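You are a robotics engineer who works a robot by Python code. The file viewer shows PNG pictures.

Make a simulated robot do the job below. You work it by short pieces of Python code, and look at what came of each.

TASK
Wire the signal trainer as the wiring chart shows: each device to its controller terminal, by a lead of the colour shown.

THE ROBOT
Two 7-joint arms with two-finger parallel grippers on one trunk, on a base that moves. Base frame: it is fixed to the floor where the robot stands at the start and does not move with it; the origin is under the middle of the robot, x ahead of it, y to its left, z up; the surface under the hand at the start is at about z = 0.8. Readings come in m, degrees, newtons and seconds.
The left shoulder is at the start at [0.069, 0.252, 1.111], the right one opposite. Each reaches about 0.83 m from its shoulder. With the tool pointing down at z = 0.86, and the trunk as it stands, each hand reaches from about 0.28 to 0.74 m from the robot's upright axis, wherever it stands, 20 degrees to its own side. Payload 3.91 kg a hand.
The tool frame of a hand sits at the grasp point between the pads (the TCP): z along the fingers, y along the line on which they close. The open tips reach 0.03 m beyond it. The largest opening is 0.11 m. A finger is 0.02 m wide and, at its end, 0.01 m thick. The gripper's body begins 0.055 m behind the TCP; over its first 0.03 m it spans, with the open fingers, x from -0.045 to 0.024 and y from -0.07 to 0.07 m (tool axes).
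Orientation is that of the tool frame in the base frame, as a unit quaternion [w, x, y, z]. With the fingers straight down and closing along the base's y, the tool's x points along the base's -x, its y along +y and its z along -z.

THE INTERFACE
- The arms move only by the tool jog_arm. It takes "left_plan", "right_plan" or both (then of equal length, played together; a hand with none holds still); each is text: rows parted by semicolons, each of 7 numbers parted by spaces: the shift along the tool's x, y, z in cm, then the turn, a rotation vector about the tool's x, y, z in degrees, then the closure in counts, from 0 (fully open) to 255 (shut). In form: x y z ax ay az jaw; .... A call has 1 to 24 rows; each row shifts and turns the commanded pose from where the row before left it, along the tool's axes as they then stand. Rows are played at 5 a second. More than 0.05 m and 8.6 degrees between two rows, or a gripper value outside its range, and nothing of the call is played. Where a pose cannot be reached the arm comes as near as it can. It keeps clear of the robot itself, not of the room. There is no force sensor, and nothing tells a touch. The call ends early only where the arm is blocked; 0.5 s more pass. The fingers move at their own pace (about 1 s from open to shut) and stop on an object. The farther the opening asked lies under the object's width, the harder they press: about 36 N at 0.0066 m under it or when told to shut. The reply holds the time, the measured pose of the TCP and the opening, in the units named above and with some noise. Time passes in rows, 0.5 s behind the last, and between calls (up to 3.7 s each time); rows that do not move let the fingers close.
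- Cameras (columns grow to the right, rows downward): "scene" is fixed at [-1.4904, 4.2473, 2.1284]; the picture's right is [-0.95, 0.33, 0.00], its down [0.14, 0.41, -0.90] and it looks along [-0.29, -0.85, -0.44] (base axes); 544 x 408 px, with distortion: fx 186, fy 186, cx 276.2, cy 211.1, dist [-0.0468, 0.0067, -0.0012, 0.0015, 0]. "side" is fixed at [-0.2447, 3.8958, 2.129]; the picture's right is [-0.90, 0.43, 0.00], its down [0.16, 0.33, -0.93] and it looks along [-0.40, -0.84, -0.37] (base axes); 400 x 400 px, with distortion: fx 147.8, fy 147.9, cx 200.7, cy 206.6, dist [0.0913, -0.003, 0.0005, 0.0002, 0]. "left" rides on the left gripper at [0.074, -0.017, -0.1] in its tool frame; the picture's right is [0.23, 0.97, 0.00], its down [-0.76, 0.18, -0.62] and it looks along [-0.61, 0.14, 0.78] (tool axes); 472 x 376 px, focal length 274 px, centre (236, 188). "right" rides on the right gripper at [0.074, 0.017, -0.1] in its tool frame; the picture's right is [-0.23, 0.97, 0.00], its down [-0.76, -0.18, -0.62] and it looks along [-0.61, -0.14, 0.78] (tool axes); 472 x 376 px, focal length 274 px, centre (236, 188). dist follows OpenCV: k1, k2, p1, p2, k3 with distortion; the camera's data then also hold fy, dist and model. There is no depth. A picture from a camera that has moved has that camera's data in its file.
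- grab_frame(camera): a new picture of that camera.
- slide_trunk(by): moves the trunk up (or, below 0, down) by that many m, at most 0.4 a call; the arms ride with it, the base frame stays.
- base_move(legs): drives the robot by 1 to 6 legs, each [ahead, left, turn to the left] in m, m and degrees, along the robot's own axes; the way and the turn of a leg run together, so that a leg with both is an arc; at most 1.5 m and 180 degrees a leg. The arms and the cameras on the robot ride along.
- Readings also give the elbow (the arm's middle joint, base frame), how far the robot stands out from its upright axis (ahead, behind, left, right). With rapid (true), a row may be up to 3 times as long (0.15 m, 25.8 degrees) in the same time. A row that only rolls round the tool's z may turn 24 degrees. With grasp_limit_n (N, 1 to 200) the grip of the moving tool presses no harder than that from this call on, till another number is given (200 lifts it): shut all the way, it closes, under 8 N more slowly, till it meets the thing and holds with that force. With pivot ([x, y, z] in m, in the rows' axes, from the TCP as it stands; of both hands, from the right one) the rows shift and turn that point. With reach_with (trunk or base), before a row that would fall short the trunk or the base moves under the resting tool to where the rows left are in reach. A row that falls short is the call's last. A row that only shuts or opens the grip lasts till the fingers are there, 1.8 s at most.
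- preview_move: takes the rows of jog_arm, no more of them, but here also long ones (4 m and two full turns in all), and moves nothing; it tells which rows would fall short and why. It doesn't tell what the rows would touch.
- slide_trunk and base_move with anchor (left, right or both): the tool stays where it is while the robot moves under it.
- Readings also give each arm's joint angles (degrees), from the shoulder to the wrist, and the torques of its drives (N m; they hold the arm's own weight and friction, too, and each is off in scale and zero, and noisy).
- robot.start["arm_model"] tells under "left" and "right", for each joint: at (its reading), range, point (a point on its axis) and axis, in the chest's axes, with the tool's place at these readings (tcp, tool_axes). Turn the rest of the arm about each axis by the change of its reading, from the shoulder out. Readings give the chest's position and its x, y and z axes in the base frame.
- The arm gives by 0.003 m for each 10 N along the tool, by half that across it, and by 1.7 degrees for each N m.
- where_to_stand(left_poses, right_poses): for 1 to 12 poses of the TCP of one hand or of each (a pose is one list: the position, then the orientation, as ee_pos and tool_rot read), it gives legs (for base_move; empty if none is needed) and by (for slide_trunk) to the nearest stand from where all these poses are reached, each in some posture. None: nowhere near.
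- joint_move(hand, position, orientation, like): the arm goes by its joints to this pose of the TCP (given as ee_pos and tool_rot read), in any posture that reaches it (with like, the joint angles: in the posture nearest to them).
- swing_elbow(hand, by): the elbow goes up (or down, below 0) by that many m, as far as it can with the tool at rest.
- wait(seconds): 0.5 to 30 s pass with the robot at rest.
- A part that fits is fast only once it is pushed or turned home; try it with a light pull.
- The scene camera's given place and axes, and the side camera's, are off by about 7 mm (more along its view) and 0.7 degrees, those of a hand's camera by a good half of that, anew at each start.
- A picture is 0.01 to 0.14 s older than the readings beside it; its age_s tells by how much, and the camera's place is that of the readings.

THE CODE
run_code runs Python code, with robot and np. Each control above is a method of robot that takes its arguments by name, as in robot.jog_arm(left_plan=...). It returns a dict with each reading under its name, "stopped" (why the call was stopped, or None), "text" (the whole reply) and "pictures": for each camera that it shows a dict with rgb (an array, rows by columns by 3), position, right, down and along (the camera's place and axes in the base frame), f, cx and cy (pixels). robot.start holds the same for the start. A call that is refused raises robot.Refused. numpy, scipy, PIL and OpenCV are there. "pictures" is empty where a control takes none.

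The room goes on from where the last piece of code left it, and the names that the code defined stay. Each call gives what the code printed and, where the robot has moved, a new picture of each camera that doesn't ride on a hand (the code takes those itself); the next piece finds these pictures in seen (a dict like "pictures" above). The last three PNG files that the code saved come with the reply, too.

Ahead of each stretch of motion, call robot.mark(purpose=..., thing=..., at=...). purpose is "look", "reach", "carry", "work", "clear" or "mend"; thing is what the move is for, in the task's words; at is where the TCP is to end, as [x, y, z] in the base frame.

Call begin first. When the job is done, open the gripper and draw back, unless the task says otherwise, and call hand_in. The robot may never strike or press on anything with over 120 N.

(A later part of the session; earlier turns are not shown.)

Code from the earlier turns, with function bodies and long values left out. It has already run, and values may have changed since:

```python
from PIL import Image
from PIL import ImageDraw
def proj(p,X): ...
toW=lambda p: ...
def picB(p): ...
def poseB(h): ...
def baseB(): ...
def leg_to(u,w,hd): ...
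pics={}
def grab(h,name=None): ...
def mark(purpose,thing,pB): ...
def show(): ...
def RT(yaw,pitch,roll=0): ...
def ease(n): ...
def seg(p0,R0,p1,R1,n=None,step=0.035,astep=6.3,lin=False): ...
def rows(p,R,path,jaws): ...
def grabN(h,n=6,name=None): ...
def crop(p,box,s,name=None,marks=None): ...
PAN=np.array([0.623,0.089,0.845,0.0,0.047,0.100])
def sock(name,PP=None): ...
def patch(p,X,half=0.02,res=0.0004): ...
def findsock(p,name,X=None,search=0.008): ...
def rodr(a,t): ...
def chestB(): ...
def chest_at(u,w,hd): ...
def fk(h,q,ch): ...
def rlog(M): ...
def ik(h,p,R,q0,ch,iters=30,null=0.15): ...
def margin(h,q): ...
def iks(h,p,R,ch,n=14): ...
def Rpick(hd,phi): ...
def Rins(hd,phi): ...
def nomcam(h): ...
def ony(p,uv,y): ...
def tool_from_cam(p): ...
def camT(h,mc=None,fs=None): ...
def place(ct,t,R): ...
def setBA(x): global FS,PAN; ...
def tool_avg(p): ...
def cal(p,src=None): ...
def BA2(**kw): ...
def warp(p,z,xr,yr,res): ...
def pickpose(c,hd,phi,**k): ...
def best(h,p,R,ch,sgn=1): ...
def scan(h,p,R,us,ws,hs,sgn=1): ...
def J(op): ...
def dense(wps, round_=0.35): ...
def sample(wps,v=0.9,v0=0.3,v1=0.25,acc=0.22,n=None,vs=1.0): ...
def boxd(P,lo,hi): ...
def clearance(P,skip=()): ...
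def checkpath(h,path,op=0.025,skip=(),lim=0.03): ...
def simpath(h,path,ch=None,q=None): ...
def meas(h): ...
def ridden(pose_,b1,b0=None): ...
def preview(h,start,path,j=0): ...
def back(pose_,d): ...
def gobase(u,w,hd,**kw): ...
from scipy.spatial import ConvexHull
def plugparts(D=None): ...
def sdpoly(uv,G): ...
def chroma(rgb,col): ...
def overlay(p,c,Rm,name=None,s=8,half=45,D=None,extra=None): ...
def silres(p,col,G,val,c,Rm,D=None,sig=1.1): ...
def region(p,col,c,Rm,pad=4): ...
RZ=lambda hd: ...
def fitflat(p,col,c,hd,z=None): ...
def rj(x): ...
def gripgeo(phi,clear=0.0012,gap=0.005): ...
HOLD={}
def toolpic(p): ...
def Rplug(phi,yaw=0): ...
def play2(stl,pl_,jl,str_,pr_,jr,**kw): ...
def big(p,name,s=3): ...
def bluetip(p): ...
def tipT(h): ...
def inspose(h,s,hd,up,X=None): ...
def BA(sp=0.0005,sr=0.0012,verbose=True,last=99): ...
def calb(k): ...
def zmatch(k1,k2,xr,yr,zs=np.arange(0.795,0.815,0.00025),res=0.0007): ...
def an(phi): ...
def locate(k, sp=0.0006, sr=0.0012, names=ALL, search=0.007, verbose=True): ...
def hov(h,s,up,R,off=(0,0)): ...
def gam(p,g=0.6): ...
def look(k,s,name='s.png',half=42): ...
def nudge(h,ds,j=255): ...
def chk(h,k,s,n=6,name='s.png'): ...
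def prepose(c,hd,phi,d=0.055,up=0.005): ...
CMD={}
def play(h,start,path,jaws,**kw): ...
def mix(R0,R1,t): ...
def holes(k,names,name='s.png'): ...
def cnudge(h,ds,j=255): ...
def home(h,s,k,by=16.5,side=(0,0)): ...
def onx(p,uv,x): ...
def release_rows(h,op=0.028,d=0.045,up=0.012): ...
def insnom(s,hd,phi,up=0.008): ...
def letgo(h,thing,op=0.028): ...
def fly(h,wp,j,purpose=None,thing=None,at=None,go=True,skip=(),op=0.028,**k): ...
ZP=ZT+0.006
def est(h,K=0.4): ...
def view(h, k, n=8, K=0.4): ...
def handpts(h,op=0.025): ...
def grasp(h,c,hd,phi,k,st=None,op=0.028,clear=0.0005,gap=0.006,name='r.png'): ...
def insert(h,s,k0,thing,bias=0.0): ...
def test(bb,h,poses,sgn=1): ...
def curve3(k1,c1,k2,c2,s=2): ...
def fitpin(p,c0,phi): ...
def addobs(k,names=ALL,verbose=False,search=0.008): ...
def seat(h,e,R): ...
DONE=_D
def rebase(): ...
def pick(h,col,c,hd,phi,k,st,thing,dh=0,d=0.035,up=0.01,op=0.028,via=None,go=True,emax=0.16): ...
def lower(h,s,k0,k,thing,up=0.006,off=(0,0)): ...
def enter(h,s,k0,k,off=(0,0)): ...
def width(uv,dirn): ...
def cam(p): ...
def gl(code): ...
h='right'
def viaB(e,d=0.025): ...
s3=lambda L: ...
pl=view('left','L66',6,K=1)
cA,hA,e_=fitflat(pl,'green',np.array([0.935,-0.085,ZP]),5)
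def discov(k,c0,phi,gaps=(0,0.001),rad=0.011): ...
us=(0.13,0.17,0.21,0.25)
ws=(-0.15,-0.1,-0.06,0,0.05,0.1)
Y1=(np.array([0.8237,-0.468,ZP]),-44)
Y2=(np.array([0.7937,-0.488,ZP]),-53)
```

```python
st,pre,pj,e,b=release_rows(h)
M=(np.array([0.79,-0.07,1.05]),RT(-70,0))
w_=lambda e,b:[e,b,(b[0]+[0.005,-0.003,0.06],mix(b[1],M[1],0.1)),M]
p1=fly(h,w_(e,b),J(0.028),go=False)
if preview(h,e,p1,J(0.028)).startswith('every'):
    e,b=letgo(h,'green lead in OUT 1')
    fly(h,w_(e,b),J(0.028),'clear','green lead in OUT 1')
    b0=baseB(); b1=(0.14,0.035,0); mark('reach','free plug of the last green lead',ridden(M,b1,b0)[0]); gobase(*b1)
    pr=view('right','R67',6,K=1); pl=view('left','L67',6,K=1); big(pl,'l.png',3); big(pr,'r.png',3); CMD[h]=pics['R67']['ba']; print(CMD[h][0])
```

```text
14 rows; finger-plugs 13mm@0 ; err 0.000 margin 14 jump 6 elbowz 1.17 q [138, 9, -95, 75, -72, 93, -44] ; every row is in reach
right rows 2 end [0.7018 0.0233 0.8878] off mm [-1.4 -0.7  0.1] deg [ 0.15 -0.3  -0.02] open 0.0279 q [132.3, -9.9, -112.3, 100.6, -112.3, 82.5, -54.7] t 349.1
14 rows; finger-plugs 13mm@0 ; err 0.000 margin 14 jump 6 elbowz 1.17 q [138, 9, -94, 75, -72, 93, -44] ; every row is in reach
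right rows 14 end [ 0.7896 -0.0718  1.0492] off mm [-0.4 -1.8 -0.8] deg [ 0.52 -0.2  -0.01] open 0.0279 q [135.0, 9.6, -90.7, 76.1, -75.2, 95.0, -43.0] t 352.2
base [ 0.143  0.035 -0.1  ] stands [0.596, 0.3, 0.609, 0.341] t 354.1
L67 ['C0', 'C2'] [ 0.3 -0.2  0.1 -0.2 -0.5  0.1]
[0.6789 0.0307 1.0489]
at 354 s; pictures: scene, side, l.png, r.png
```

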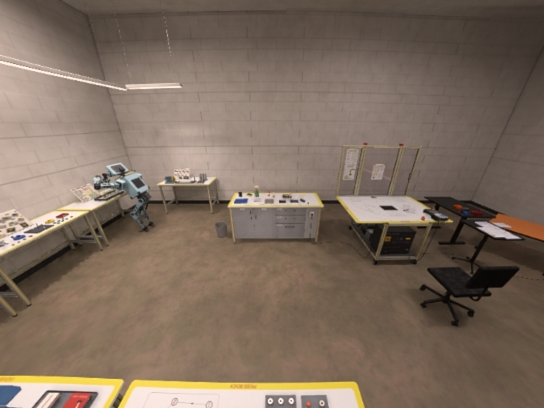

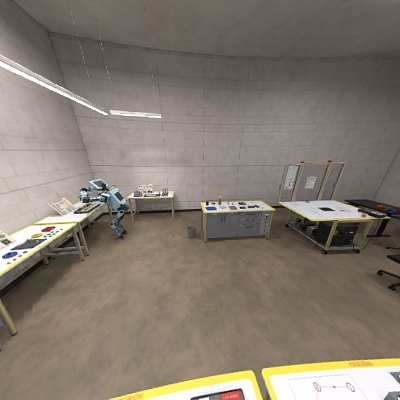

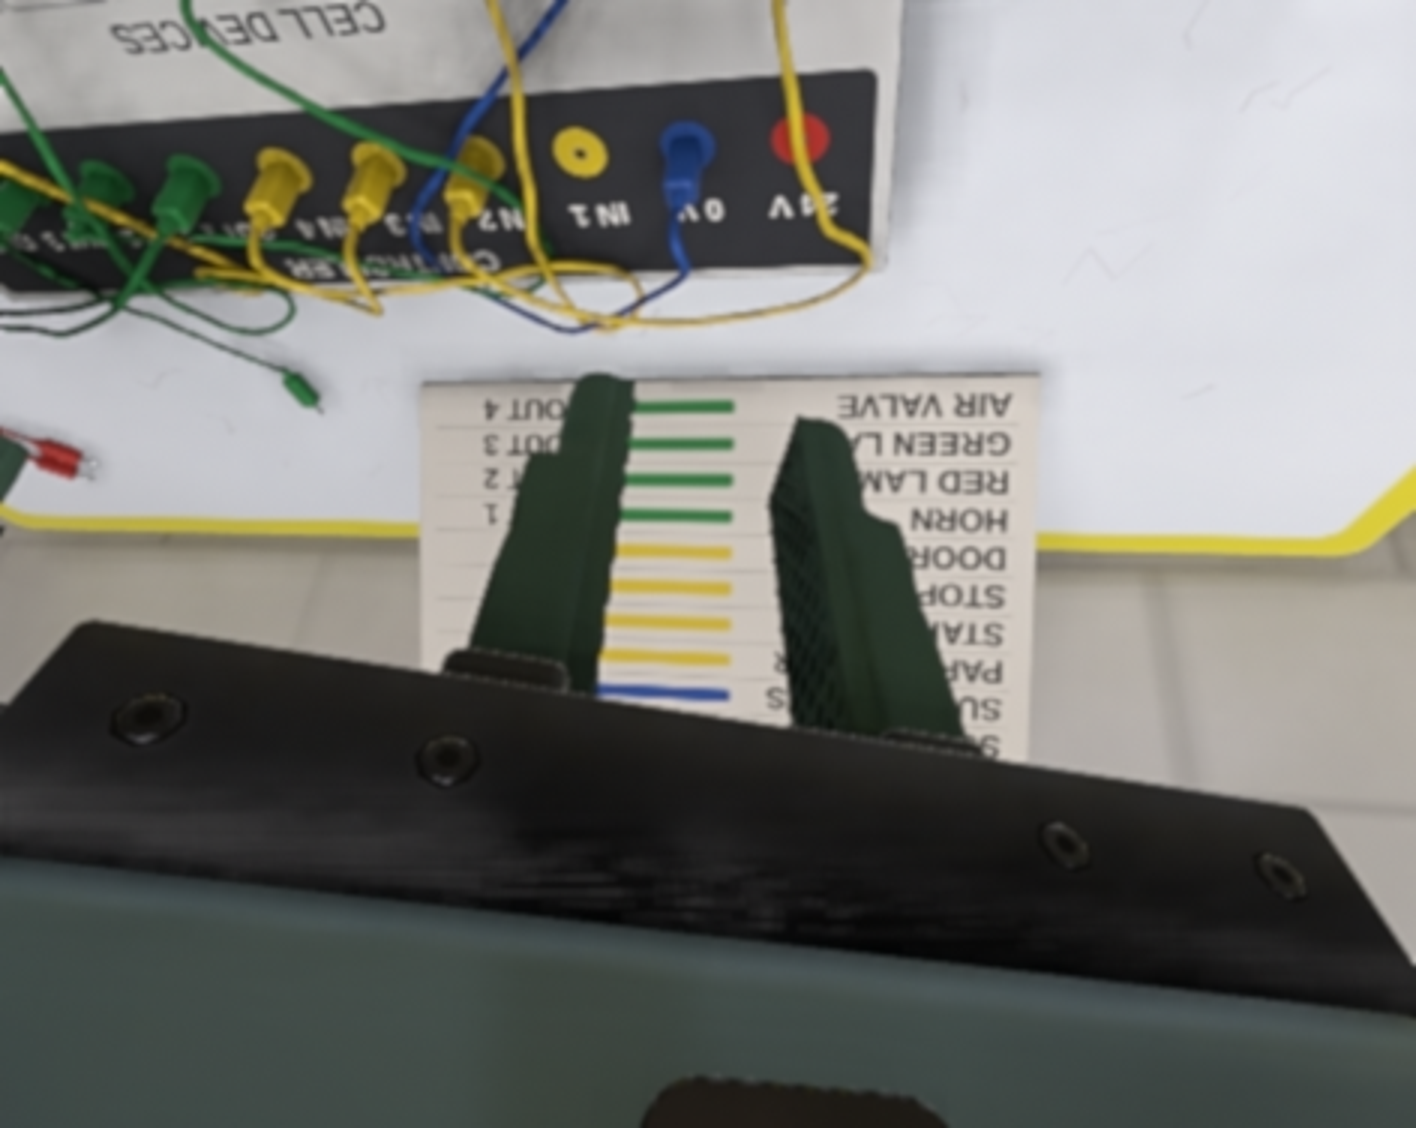

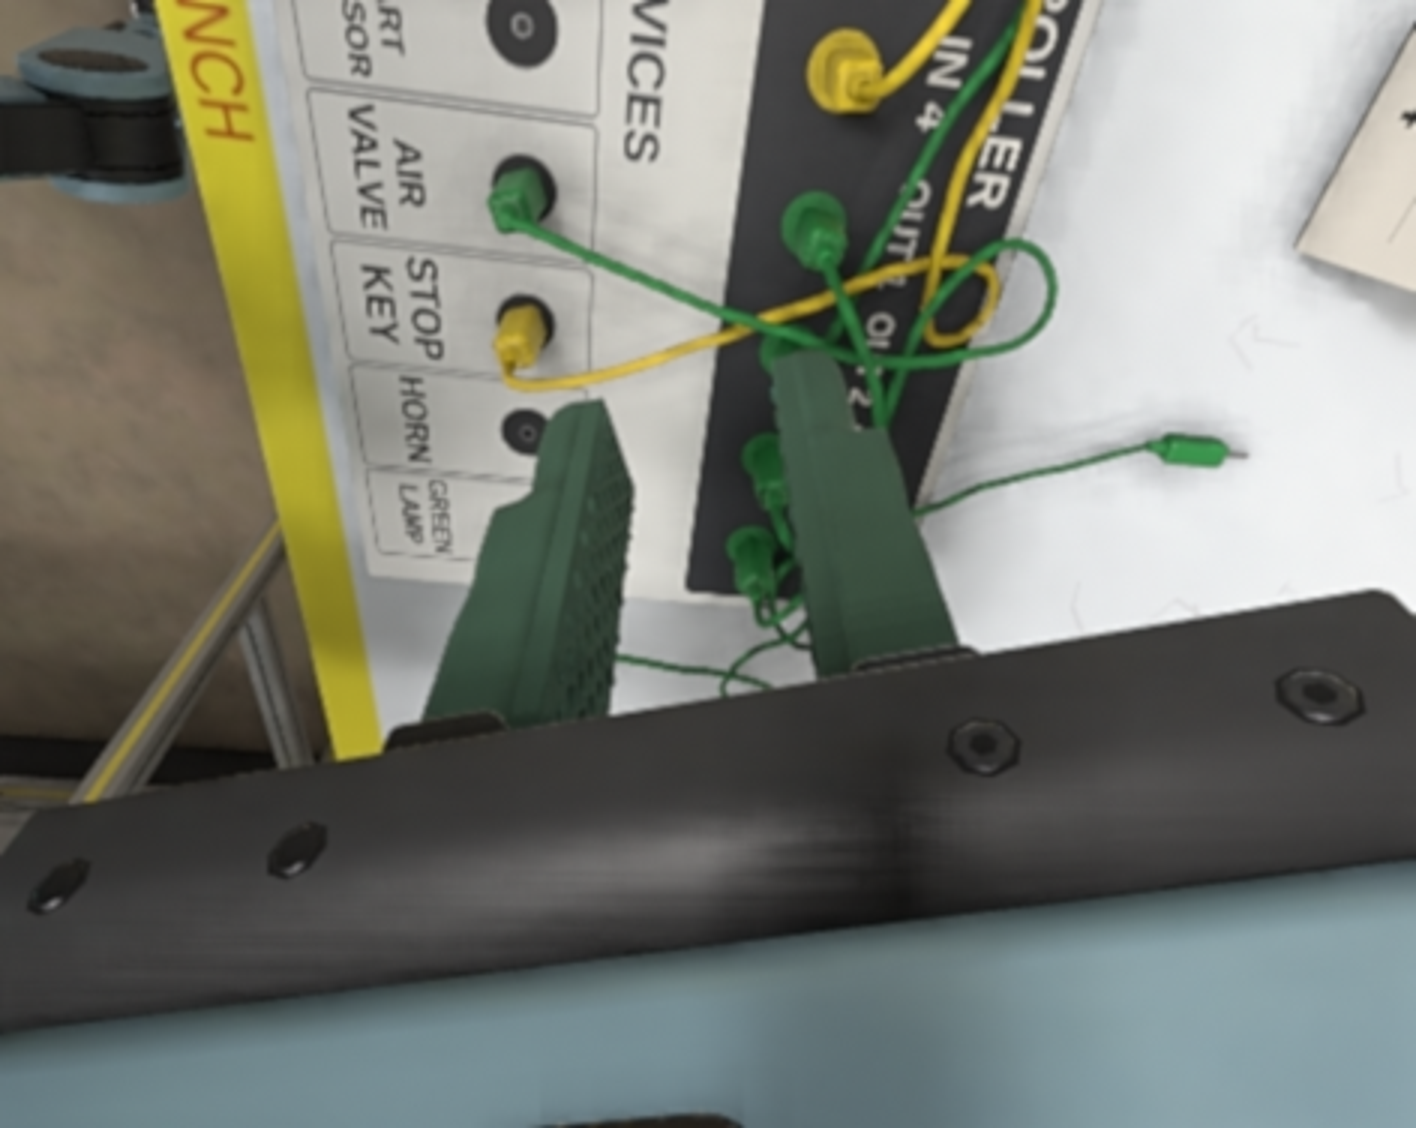

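```python
cA,hA,e_=fitflat(pr,'green',cA,hA); print(cA,hA,e_)
st=CMD[h]; phi=44
via=[(np.array([0.79,-0.03,1.04]),RT(-140,-22))]
PG=prepose(cA,hA,phi,0.035,0.01)
p1=fly(h,[st]+via+[(PG[0]+[0,0,0.045],PG[1]),PG,pickpose(cA,hA,phi)],J(0.028),go=False)
if preview(h,st,p1,J(0.028)).startswith('every'):
    c2,hd2=pick(h,'green',cA,hA,phi,'R68',st,'free plug of the last green lead',via=via)
    big(pics['R68'],'l.png',2)
```

```text
[ 0.9301 -0.0708  0.8068] -1.0945517241779958 0.11880797785921937
20 rows; finger-bench 1mm@18, body-panel 26mm@17, wrist-panel 29mm@18 ; err 0.000 margin 21 jump 10 elbowz 1.06 q [111, 10, -106, 53, -131, 45, 70] ; every row is in reach
21 rows;  ; err 0.000 margin 21 jump 9 elbowz 1.08 q [115, 15, -105, 66, -133, 52, 74] ; every row is in reach
right rows 21 end [ 0.8857 -0.071   0.8633] off mm [-0.  -1.1 -0.7] deg [0.15 0.04 0.13] open 0.0279 q [116.1, 15.6, -106.6, 66.6, -132.1, 50.8, 74.9] t 358.7
plug [ 0.9312 -0.071   0.8068] 0.6023504979586055 0.13297862286713313
finger-bench 0mm@4
right rows 7 end [ 0.9113 -0.0731  0.8296] off mm [ 0.2 -1.9  0.6] deg [ 0.14  0.06 -0.25] open 0.0117 q [111.6, 10.8, -106.3, 53.6, -130.0, 43.6, 68.1] t 360.5
by readings a 19.98 n -22.74 y -1.94; nominal a 20.18 n -22.17
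pin fit: shift [-0.26  0.3 ] rms 0.33 a 19.82 n -21.92 y 0.30
at 361 s; pictures: scene, side, s.png, l.png
```

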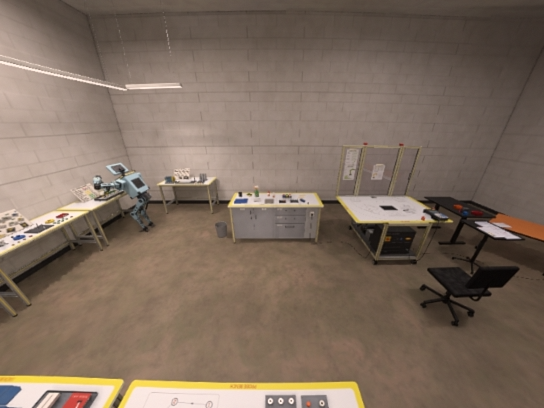

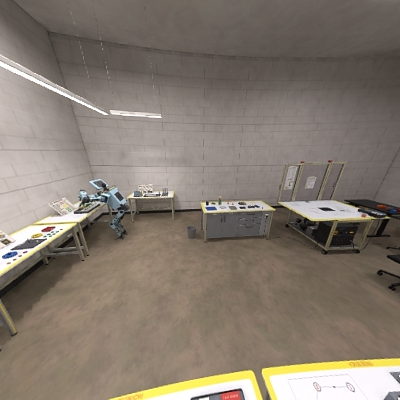

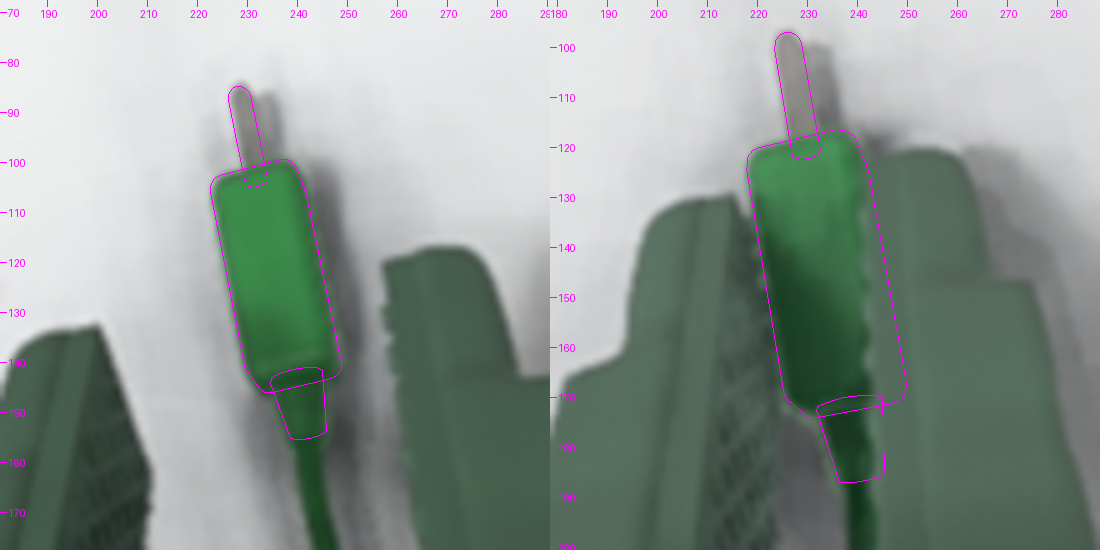

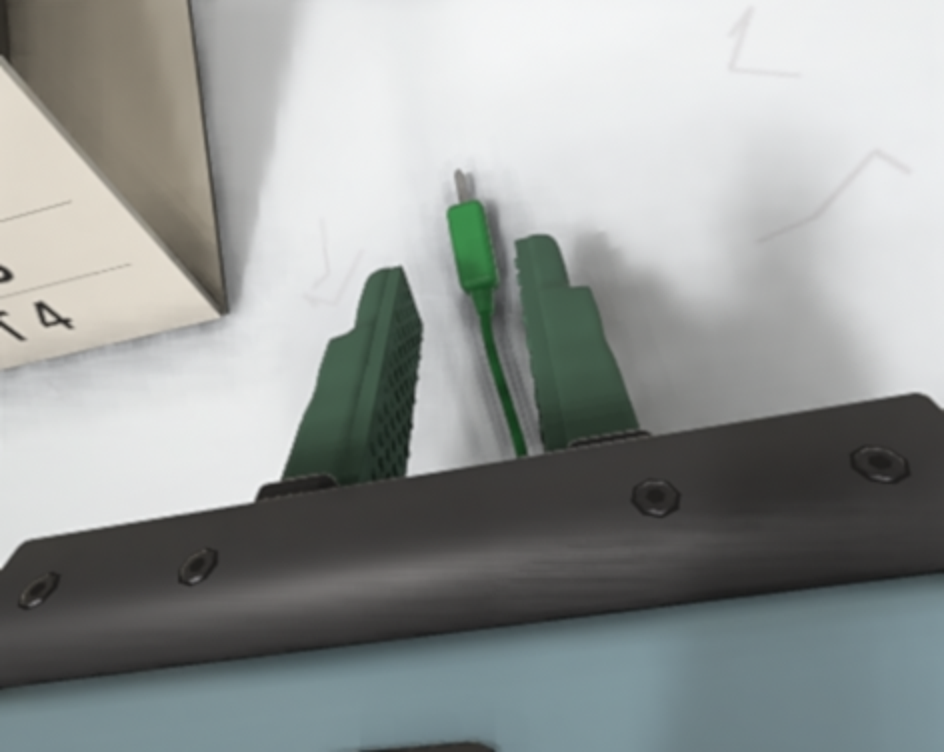

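```python
st=est(h); H=inspose(h,'D8',-15,0.035); I=inspose(h,'D8',-15,-0.026); Bk=back(inspose(h,'D8',-15,-0.014),0.035); Bk=(Bk[0]+[0,0,0.02],Bk[1])
wp=[st,(st[0]+[0,0,0.03],st[1]),(np.array([0.88,-0.10,0.96]),mix(st[1],RT(-140,-22),0.15)),(np.array([0.80,-0.14,1.03]),RT(-140,-22)),(np.array([0.69,-0.13,1.04]),RT(-65,12)),(H[0]+[0.005,-0.005,0.05],mix(RT(-65,12),H[1],0.9)),H]
p2=fly(h,wp+[I,Bk],255,go=False,op=0.012)
if preview(h,st,p2,255).startswith('every'):
    fly(h,wp,255,'carry','green lead to HORN',op=0.012,v0=0.2,v1=0.1,acc=0.2)
    t,R,e=chk(h,'R69','D8'); big(pics['R69'],'r.png',3)
```

```text
31 rows; finger-panel 18mm@27, finger-plugs 20mm@26 ; err 0.000 margin 10 jump 12 elbowz 1.07 q [137, 19, -114, 134, -125, 94, -47] ; every row is in reach
30 rows;  ; err 0.000 margin 13 jump 12 elbowz 1.06 q [137, 21, -114, 131, -125, 92, -52] ; every row is in reach
right rows 30 end [ 0.6005 -0.0668  0.9333] off mm [-0.   0.6  0.5] deg [-0.26  0.18  0.34] open 0.0117 q [136.9, 20.9, -115.2, 130.9, -125.5, 91.3, -51.6] t 367.3
R69 ['D8'] tip - hole mm [ 0.    0.02 35.9 ] axis [-0.003  -0.0047 -1.    ]
at 367 s; pictures: scene, side, s.png, r.png
```

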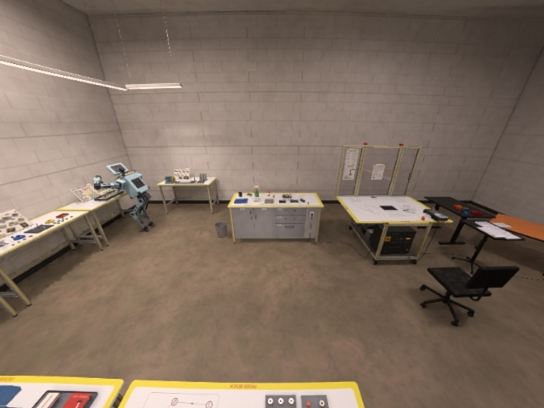

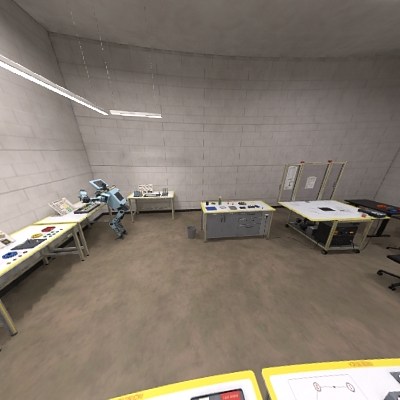

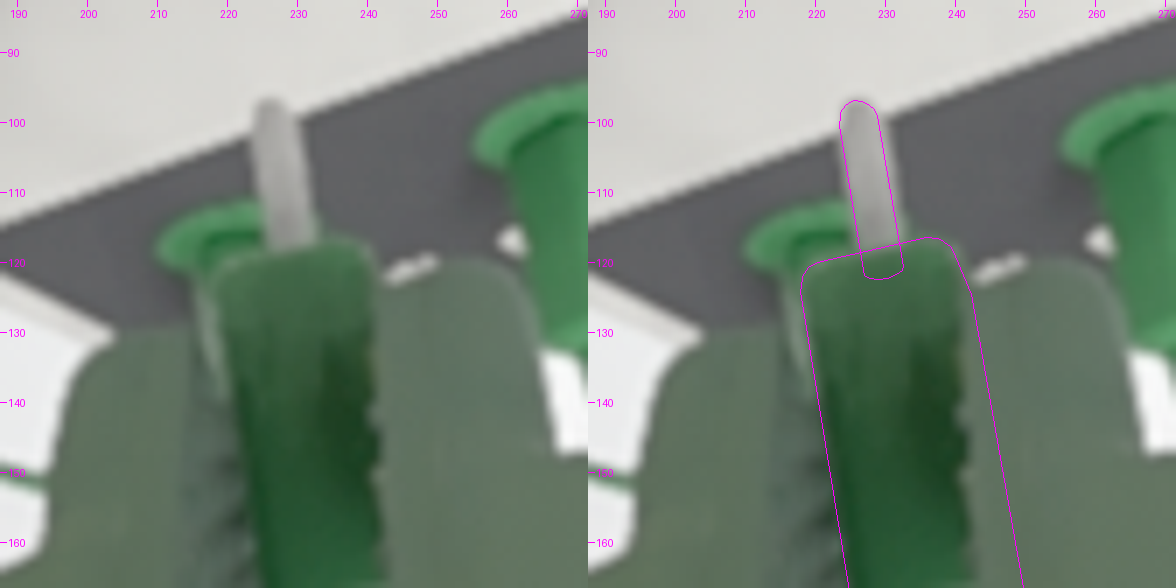

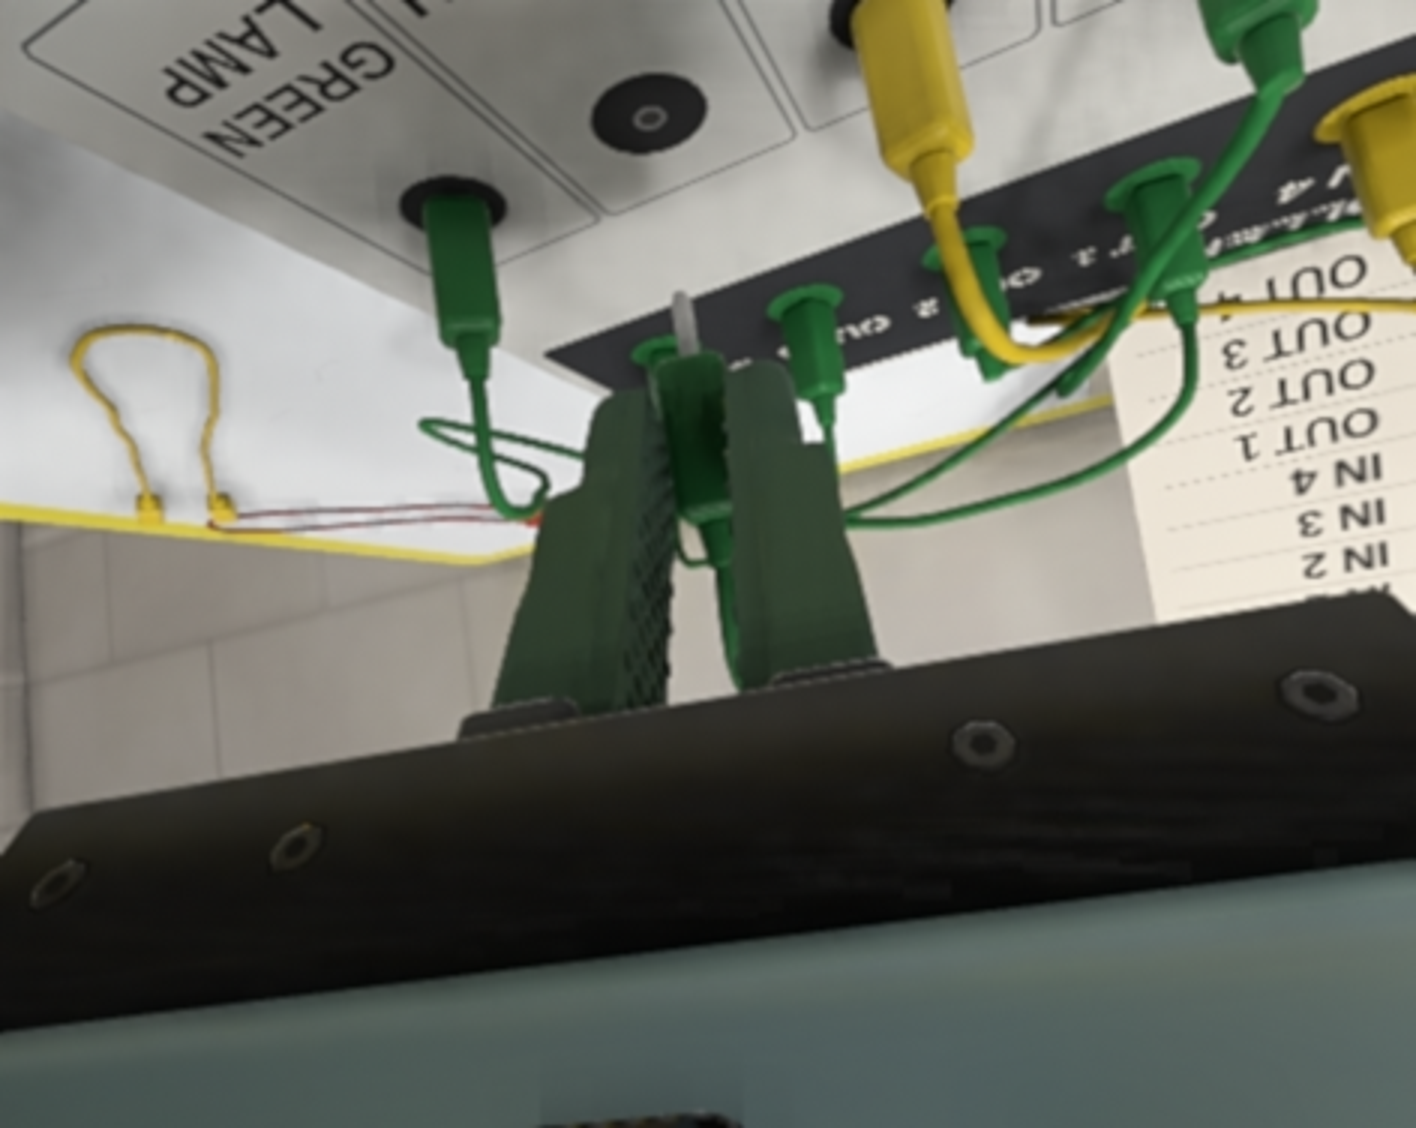

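```python
HOLD[h]['c0']=HOLD[h]['c0']+np.array([0,0.00015,0])
e=insert('right','D8','R69','green lead into HORN')
big(pics['R69b'],'r.png',3)
```

```text
right rows 8 end [ 0.6004 -0.0673  0.8945] off mm [-0.2  0.2  1.6] deg [-0.08 -0.07 -0.24] open 0.0117 q [133.0, 18.9, -119.5, 129.4, -130.8, 90.4, -48.3] t 369.2
no sockets seen
R69a [] tip - hole mm [-0.21  0.01 -3.36] axis [-0.0018 -0.006  -1.    ]
right rows 4 end [ 0.5982 -0.0672  0.8843] off mm [-2.4  0.2 11.4] deg [-0.11 -1.35 -0.29] open 0.0117 q [131.4, 18.2, -120.8, 129.0, -133.5, 91.1, -46.8] t 370.2
no sockets seen
R69b [] tip - hole mm [ -1.33   0.04 -13.07] axis [ 0.0204 -0.0066 -0.9998]
seat depth 13.65 (home is about 13.4)
at 370 s; pictures: scene, side, s.png, r.png
```

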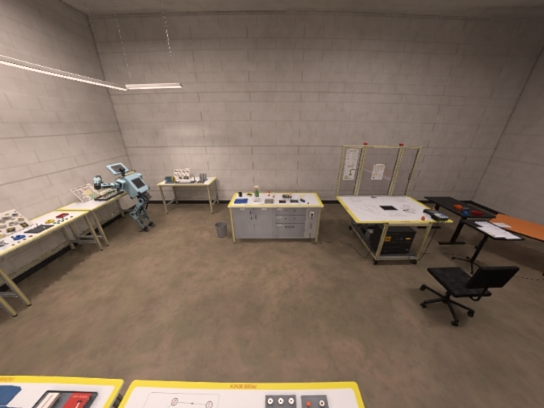

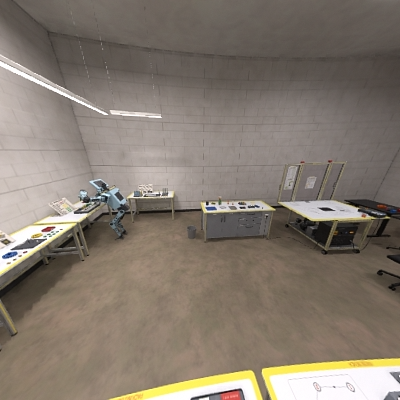

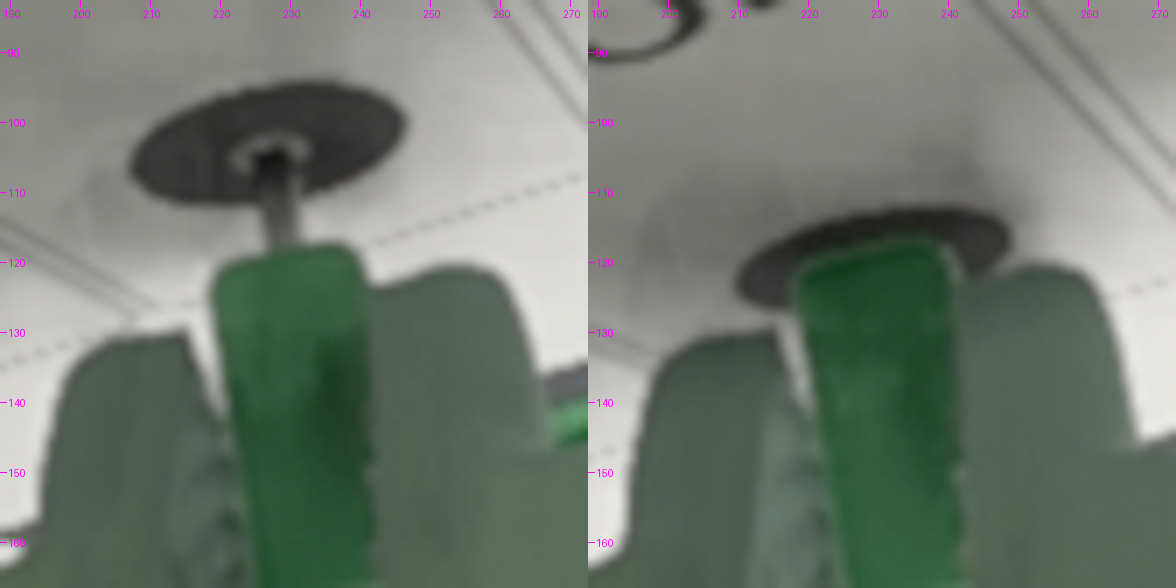

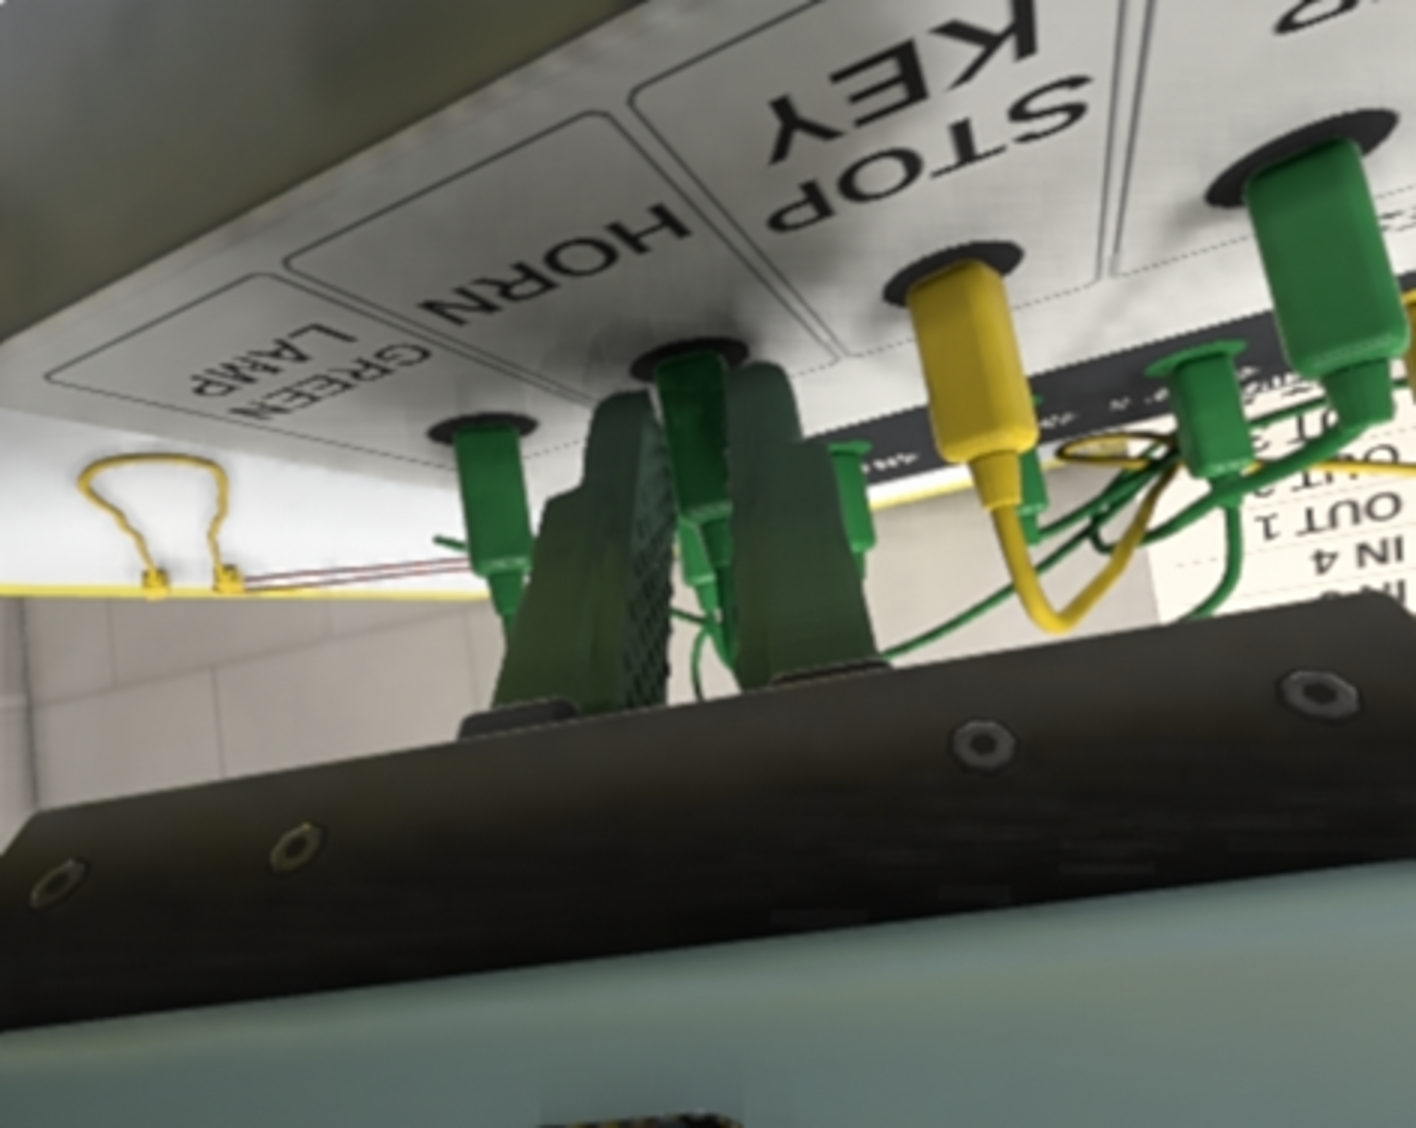

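```python
DONE['D8']='green'
st,pre,pj,e,b=release_rows(h); phi=38; cY,hY=Y2
PG=prepose(cY,hY,phi,0.035,0.01)
def viaY(e,d=0.035):
    b=back(e,d); b=(b[0]+[0,0,0.02],b[1])
    return [b,(b[0]+[0.008,-0.005,0.055],mix(b[1],RT(-70,5),0.12)),(np.array([0.64,-0.17,1.04]),RT(-75,5)),(np.array([0.70,-0.33,1.01]),RT(-175,-25))]
p1=fly(h,[e]+viaY(e)+[(PG[0]+[0,0,0.045],PG[1]),PG,pickpose(cY,hY,phi)],J(0.027),go=False)
if preview(h,e,p1,J(0.027)).startswith('every'):
    e,b=letgo(h,'green lead in HORN')
    c2,hd2=pick(h,'yellow',cY,hY,phi,'R70',e,'last yellow lead',via=viaY(e),op=0.027)
    big(pics['R70'],'l.png',2)
```

```text
36 rows; finger-plugs 16mm@0, finger-bench 1mm@34, body-bench 26mm@34 ; err 0.000 margin 11 jump 8 elbowz 1.07 q [110, 53, -105, 81, -148, 70, 104] ; every row is in reach
right rows 2 end [ 0.6003 -0.0682  0.8833] off mm [-0.4 -0.7 -0.5] deg [ 0.24 -0.06 -0.23] open 0.0277 q [131.7, 18.8, -120.4, 129.0, -132.5, 90.2, -47.6] t 371.1
39 rows; finger-plugs 16mm@0 ; err 0.000 margin 11 jump 8 elbowz 1.08 q [112, 56, -103, 90, -148, 77, 104] ; every row is in reach
right rows 39 end [ 0.7631 -0.4501  0.8576] off mm [-1.7 -0.5 -1.9] deg [ 0.24 -0.11 -0.11] open 0.0277 q [116.6, 55.1, -110.1, 90.5, -146.0, 75.7, 107.2] t 379.7
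plug [ 0.7933 -0.4888  0.8068] -55.53294053627905 0.08884836838574081
finger-bench 0mm@4
right rows 7 end [ 0.7802 -0.471   0.8272] off mm [-1.   0.1 -0.1] deg [ 0.2  -0.14 -0.15] open 0.0119 q [112.5, 51.4, -109.6, 80.2, -145.8, 71.1, 107.6] t 381.5
by readings a 22.17 n -20.34 y -0.70; nominal a 21.49 n -20.46
pin fit: shift [-1.25  0.01] rms 0.16 a 20.58 n -20.21 y 0.01
at 382 s; pictures: scene, side, s.png, l.png
```

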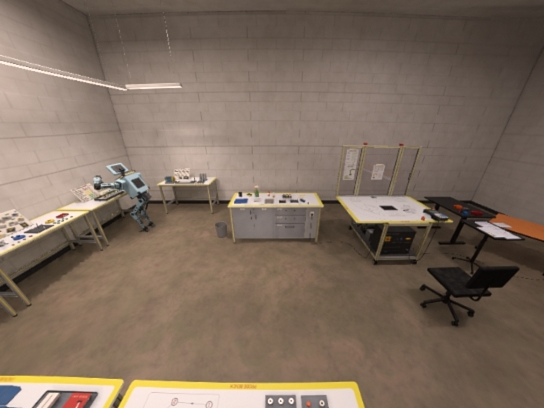

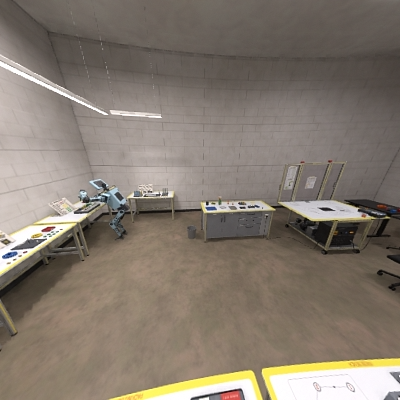

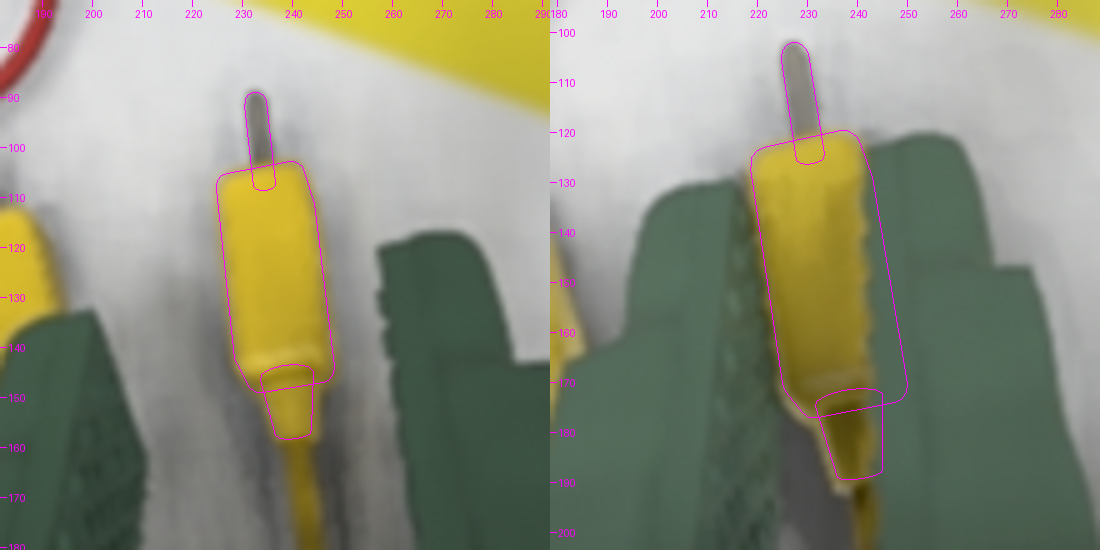

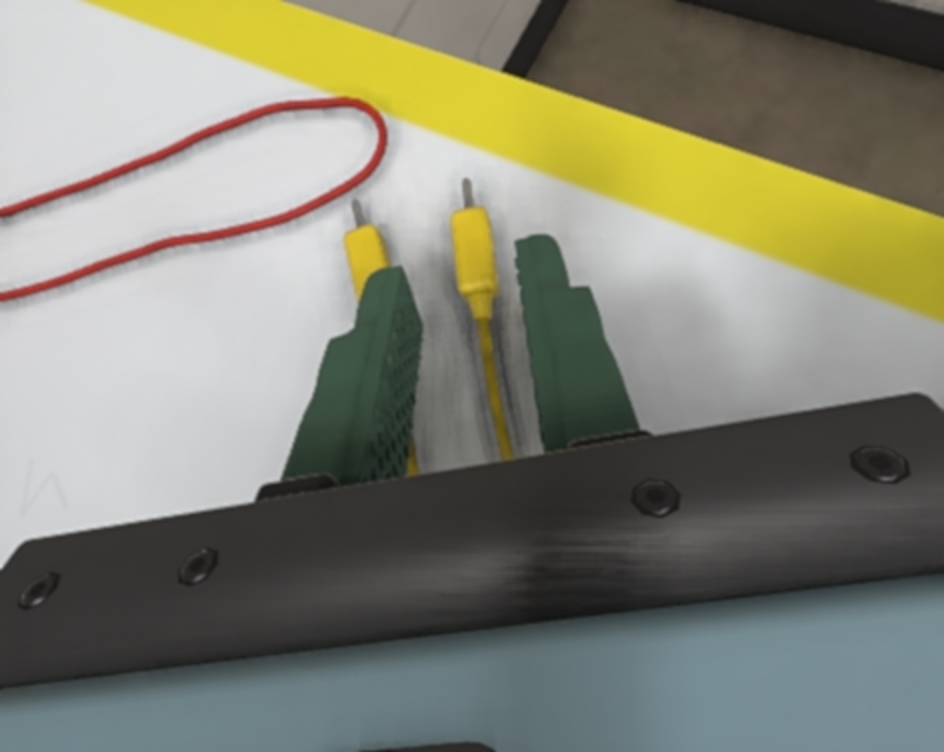

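```python
st=est(h); H=inspose(h,'D5',8,0.035); I=inspose(h,'D5',8,-0.026); Bk=back(inspose(h,'D5',8,-0.014),0.04); Bk=(Bk[0]+[0,0,0.015],Bk[1])
wp=[st,(st[0]+[0,0,0.03],st[1]),(np.array([0.745,-0.42,0.95]),mix(st[1],RT(-170,-25),0.2)),(np.array([0.69,-0.32,1.01]),RT(-170,-25)),(np.array([0.635,-0.18,1.02]),RT(-75,5)),(np.array([0.608,-0.03,1.0]),mix(RT(-75,5),H[1],0.7)),(H[0]+[0,-0.015,0.045],mix(RT(-75,5),H[1],0.97)),H]
p2=fly(h,wp+[I,Bk],255,go=False,op=0.012)
if preview(h,st,p2,255).startswith('every'):
    fly(h,wp,255,'carry','yellow lead to PART SENSOR',op=0.012,v0=0.2,v1=0.1,acc=0.15)
    t,R,e=chk(h,'R71','D5'); big(pics['R71'],'r.png',3)
    pl=view('left','L71',4,K=1); big(pl,'l.png',2)
```

```text
40 rows; finger-panel 19mm@36, finger-plugs 22mm@36 ; err 0.000 margin 19 jump 8 elbowz 1.08 q [132, 9, -106, 122, -123, 84, -69] ; every row is in reach
40 rows; finger-bench 27mm@0 ; err 0.000 margin 19 jump 8 elbowz 1.08 q [132, 9, -106, 118, -123, 81, -73] ; every row is in reach
right rows 40 end [0.603  0.0652 0.9333] off mm [ 0.6  0.  -0.3] deg [ 0.29 -0.01 -0.26] open 0.0119 q [134.3, 8.6, -107.8, 118.1, -122.1, 78.7, -70.9] t 390.5
R71 ['D3', 'D5'] tip - hole mm [ 1.32 -0.21 34.98] axis [ 0.0004  0.0051 -1.    ]
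L71 ['C0', 'C2'] [ 0.1  0.3 -0.   0.3 -0.1  0.3]
at 391 s; pictures: scene, side, s.png, r.png, l.png
```

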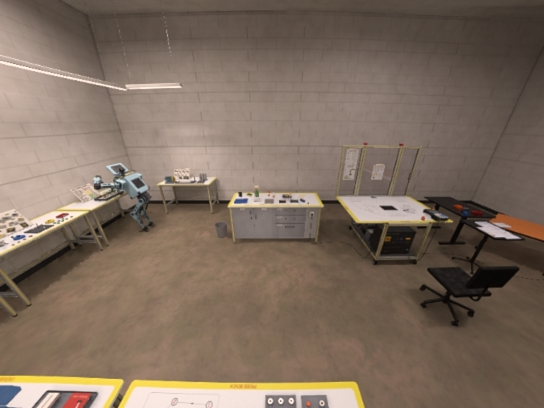

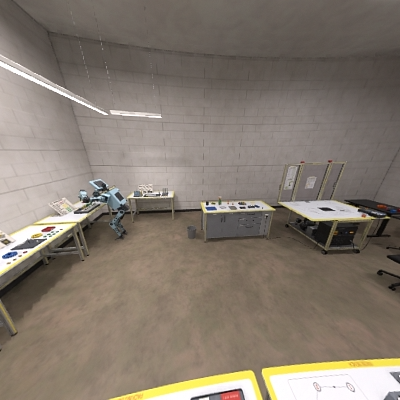

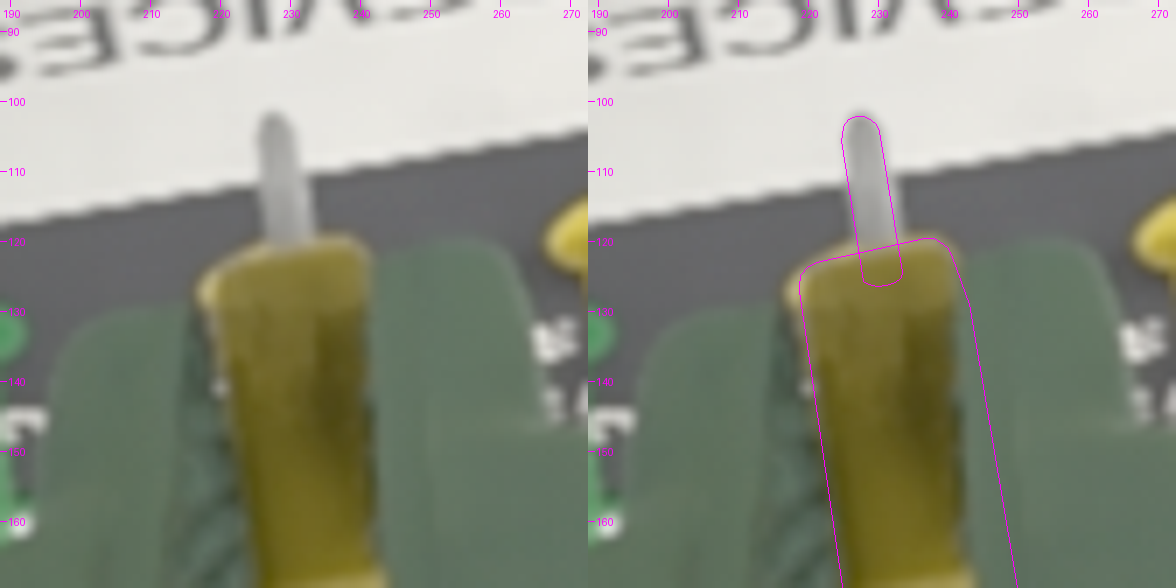

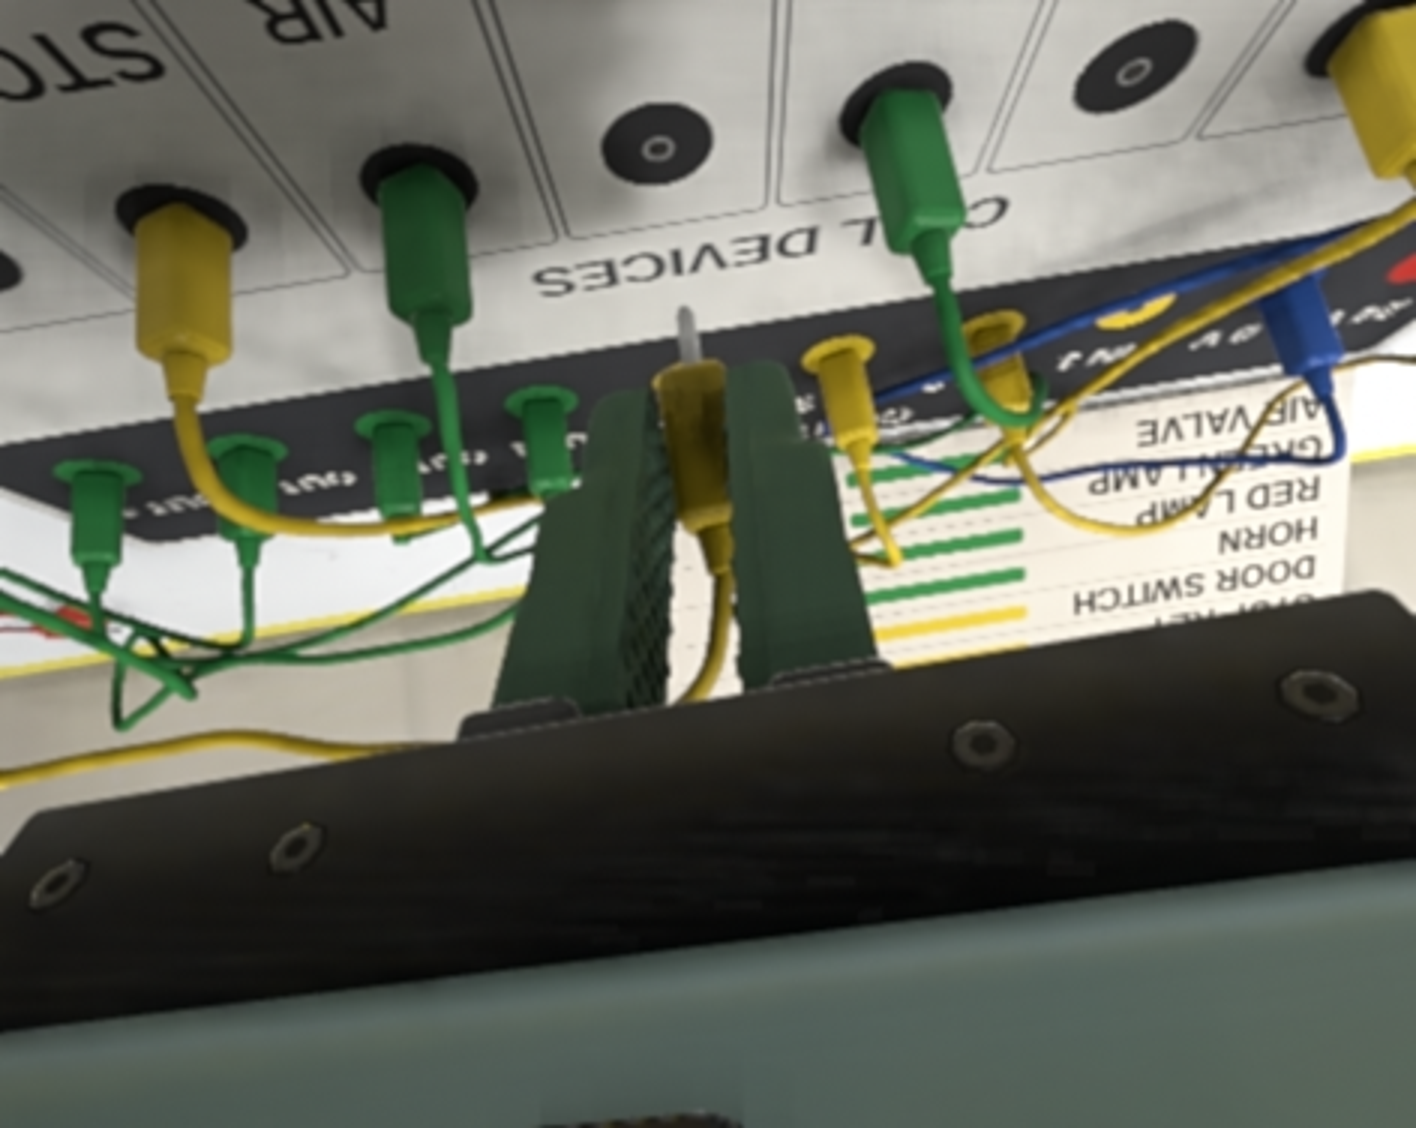

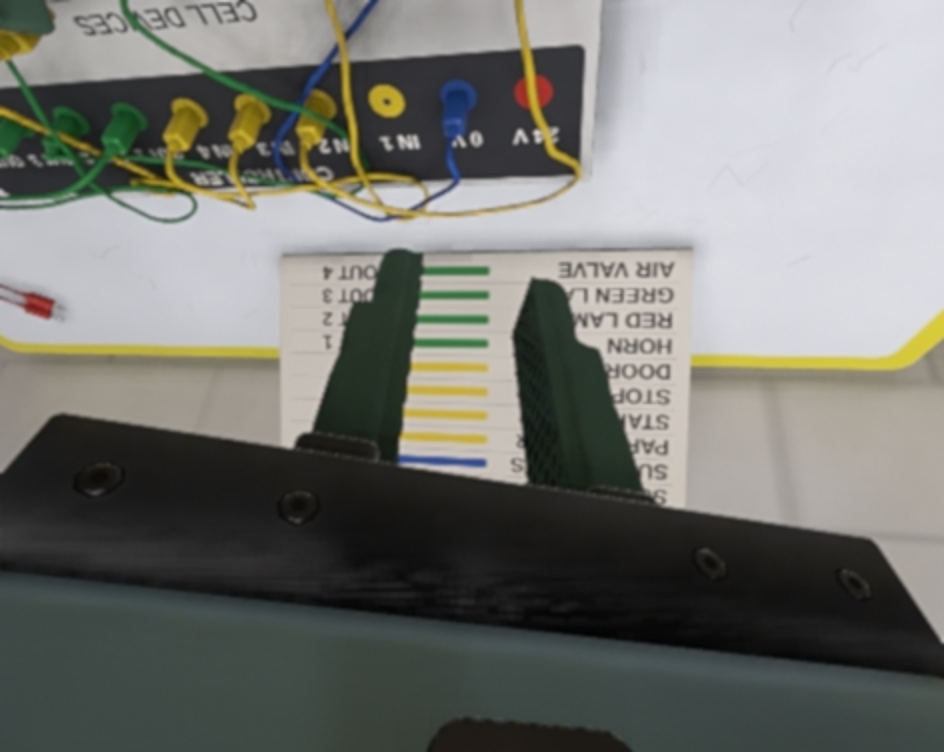

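```python
HOLD[h]['c0']=HOLD[h]['c0']+np.array([0,0.00015,0])
e=insert('right','D5','R71','yellow lead into PART SENSOR')
big(pics['R71b'],'r.png',2)
```

```text
right rows 8 end [0.601  0.065  0.8941] off mm [-1.4  0.1  0.5] deg [-0.23 -0.04  0.1 ] open 0.0119 q [130.6, 6.9, -112.0, 117.0, -127.3, 77.5, -68.0] t 392.5
R71a ['D3'] tip - hole mm [-0.82 -0.36 -4.02] axis [ 0.0013  0.0011 -1.    ]
right rows 4 end [0.6003 0.0649 0.8844] off mm [-2.1 -0.  10.7] deg [-0.08 -1.09  0.03] open 0.0119 q [129.4, 6.5, -113.1, 116.8, -129.8, 77.7, -66.8] t 393.4
R71b ['D3'] tip - hole mm [ -0.76  -0.17 -13.13] axis [ 0.0195  0.0039 -0.9998]
seat depth 13.48 (home is about 13.4)
at 393 s; pictures: scene, side, s.png, r.png
```

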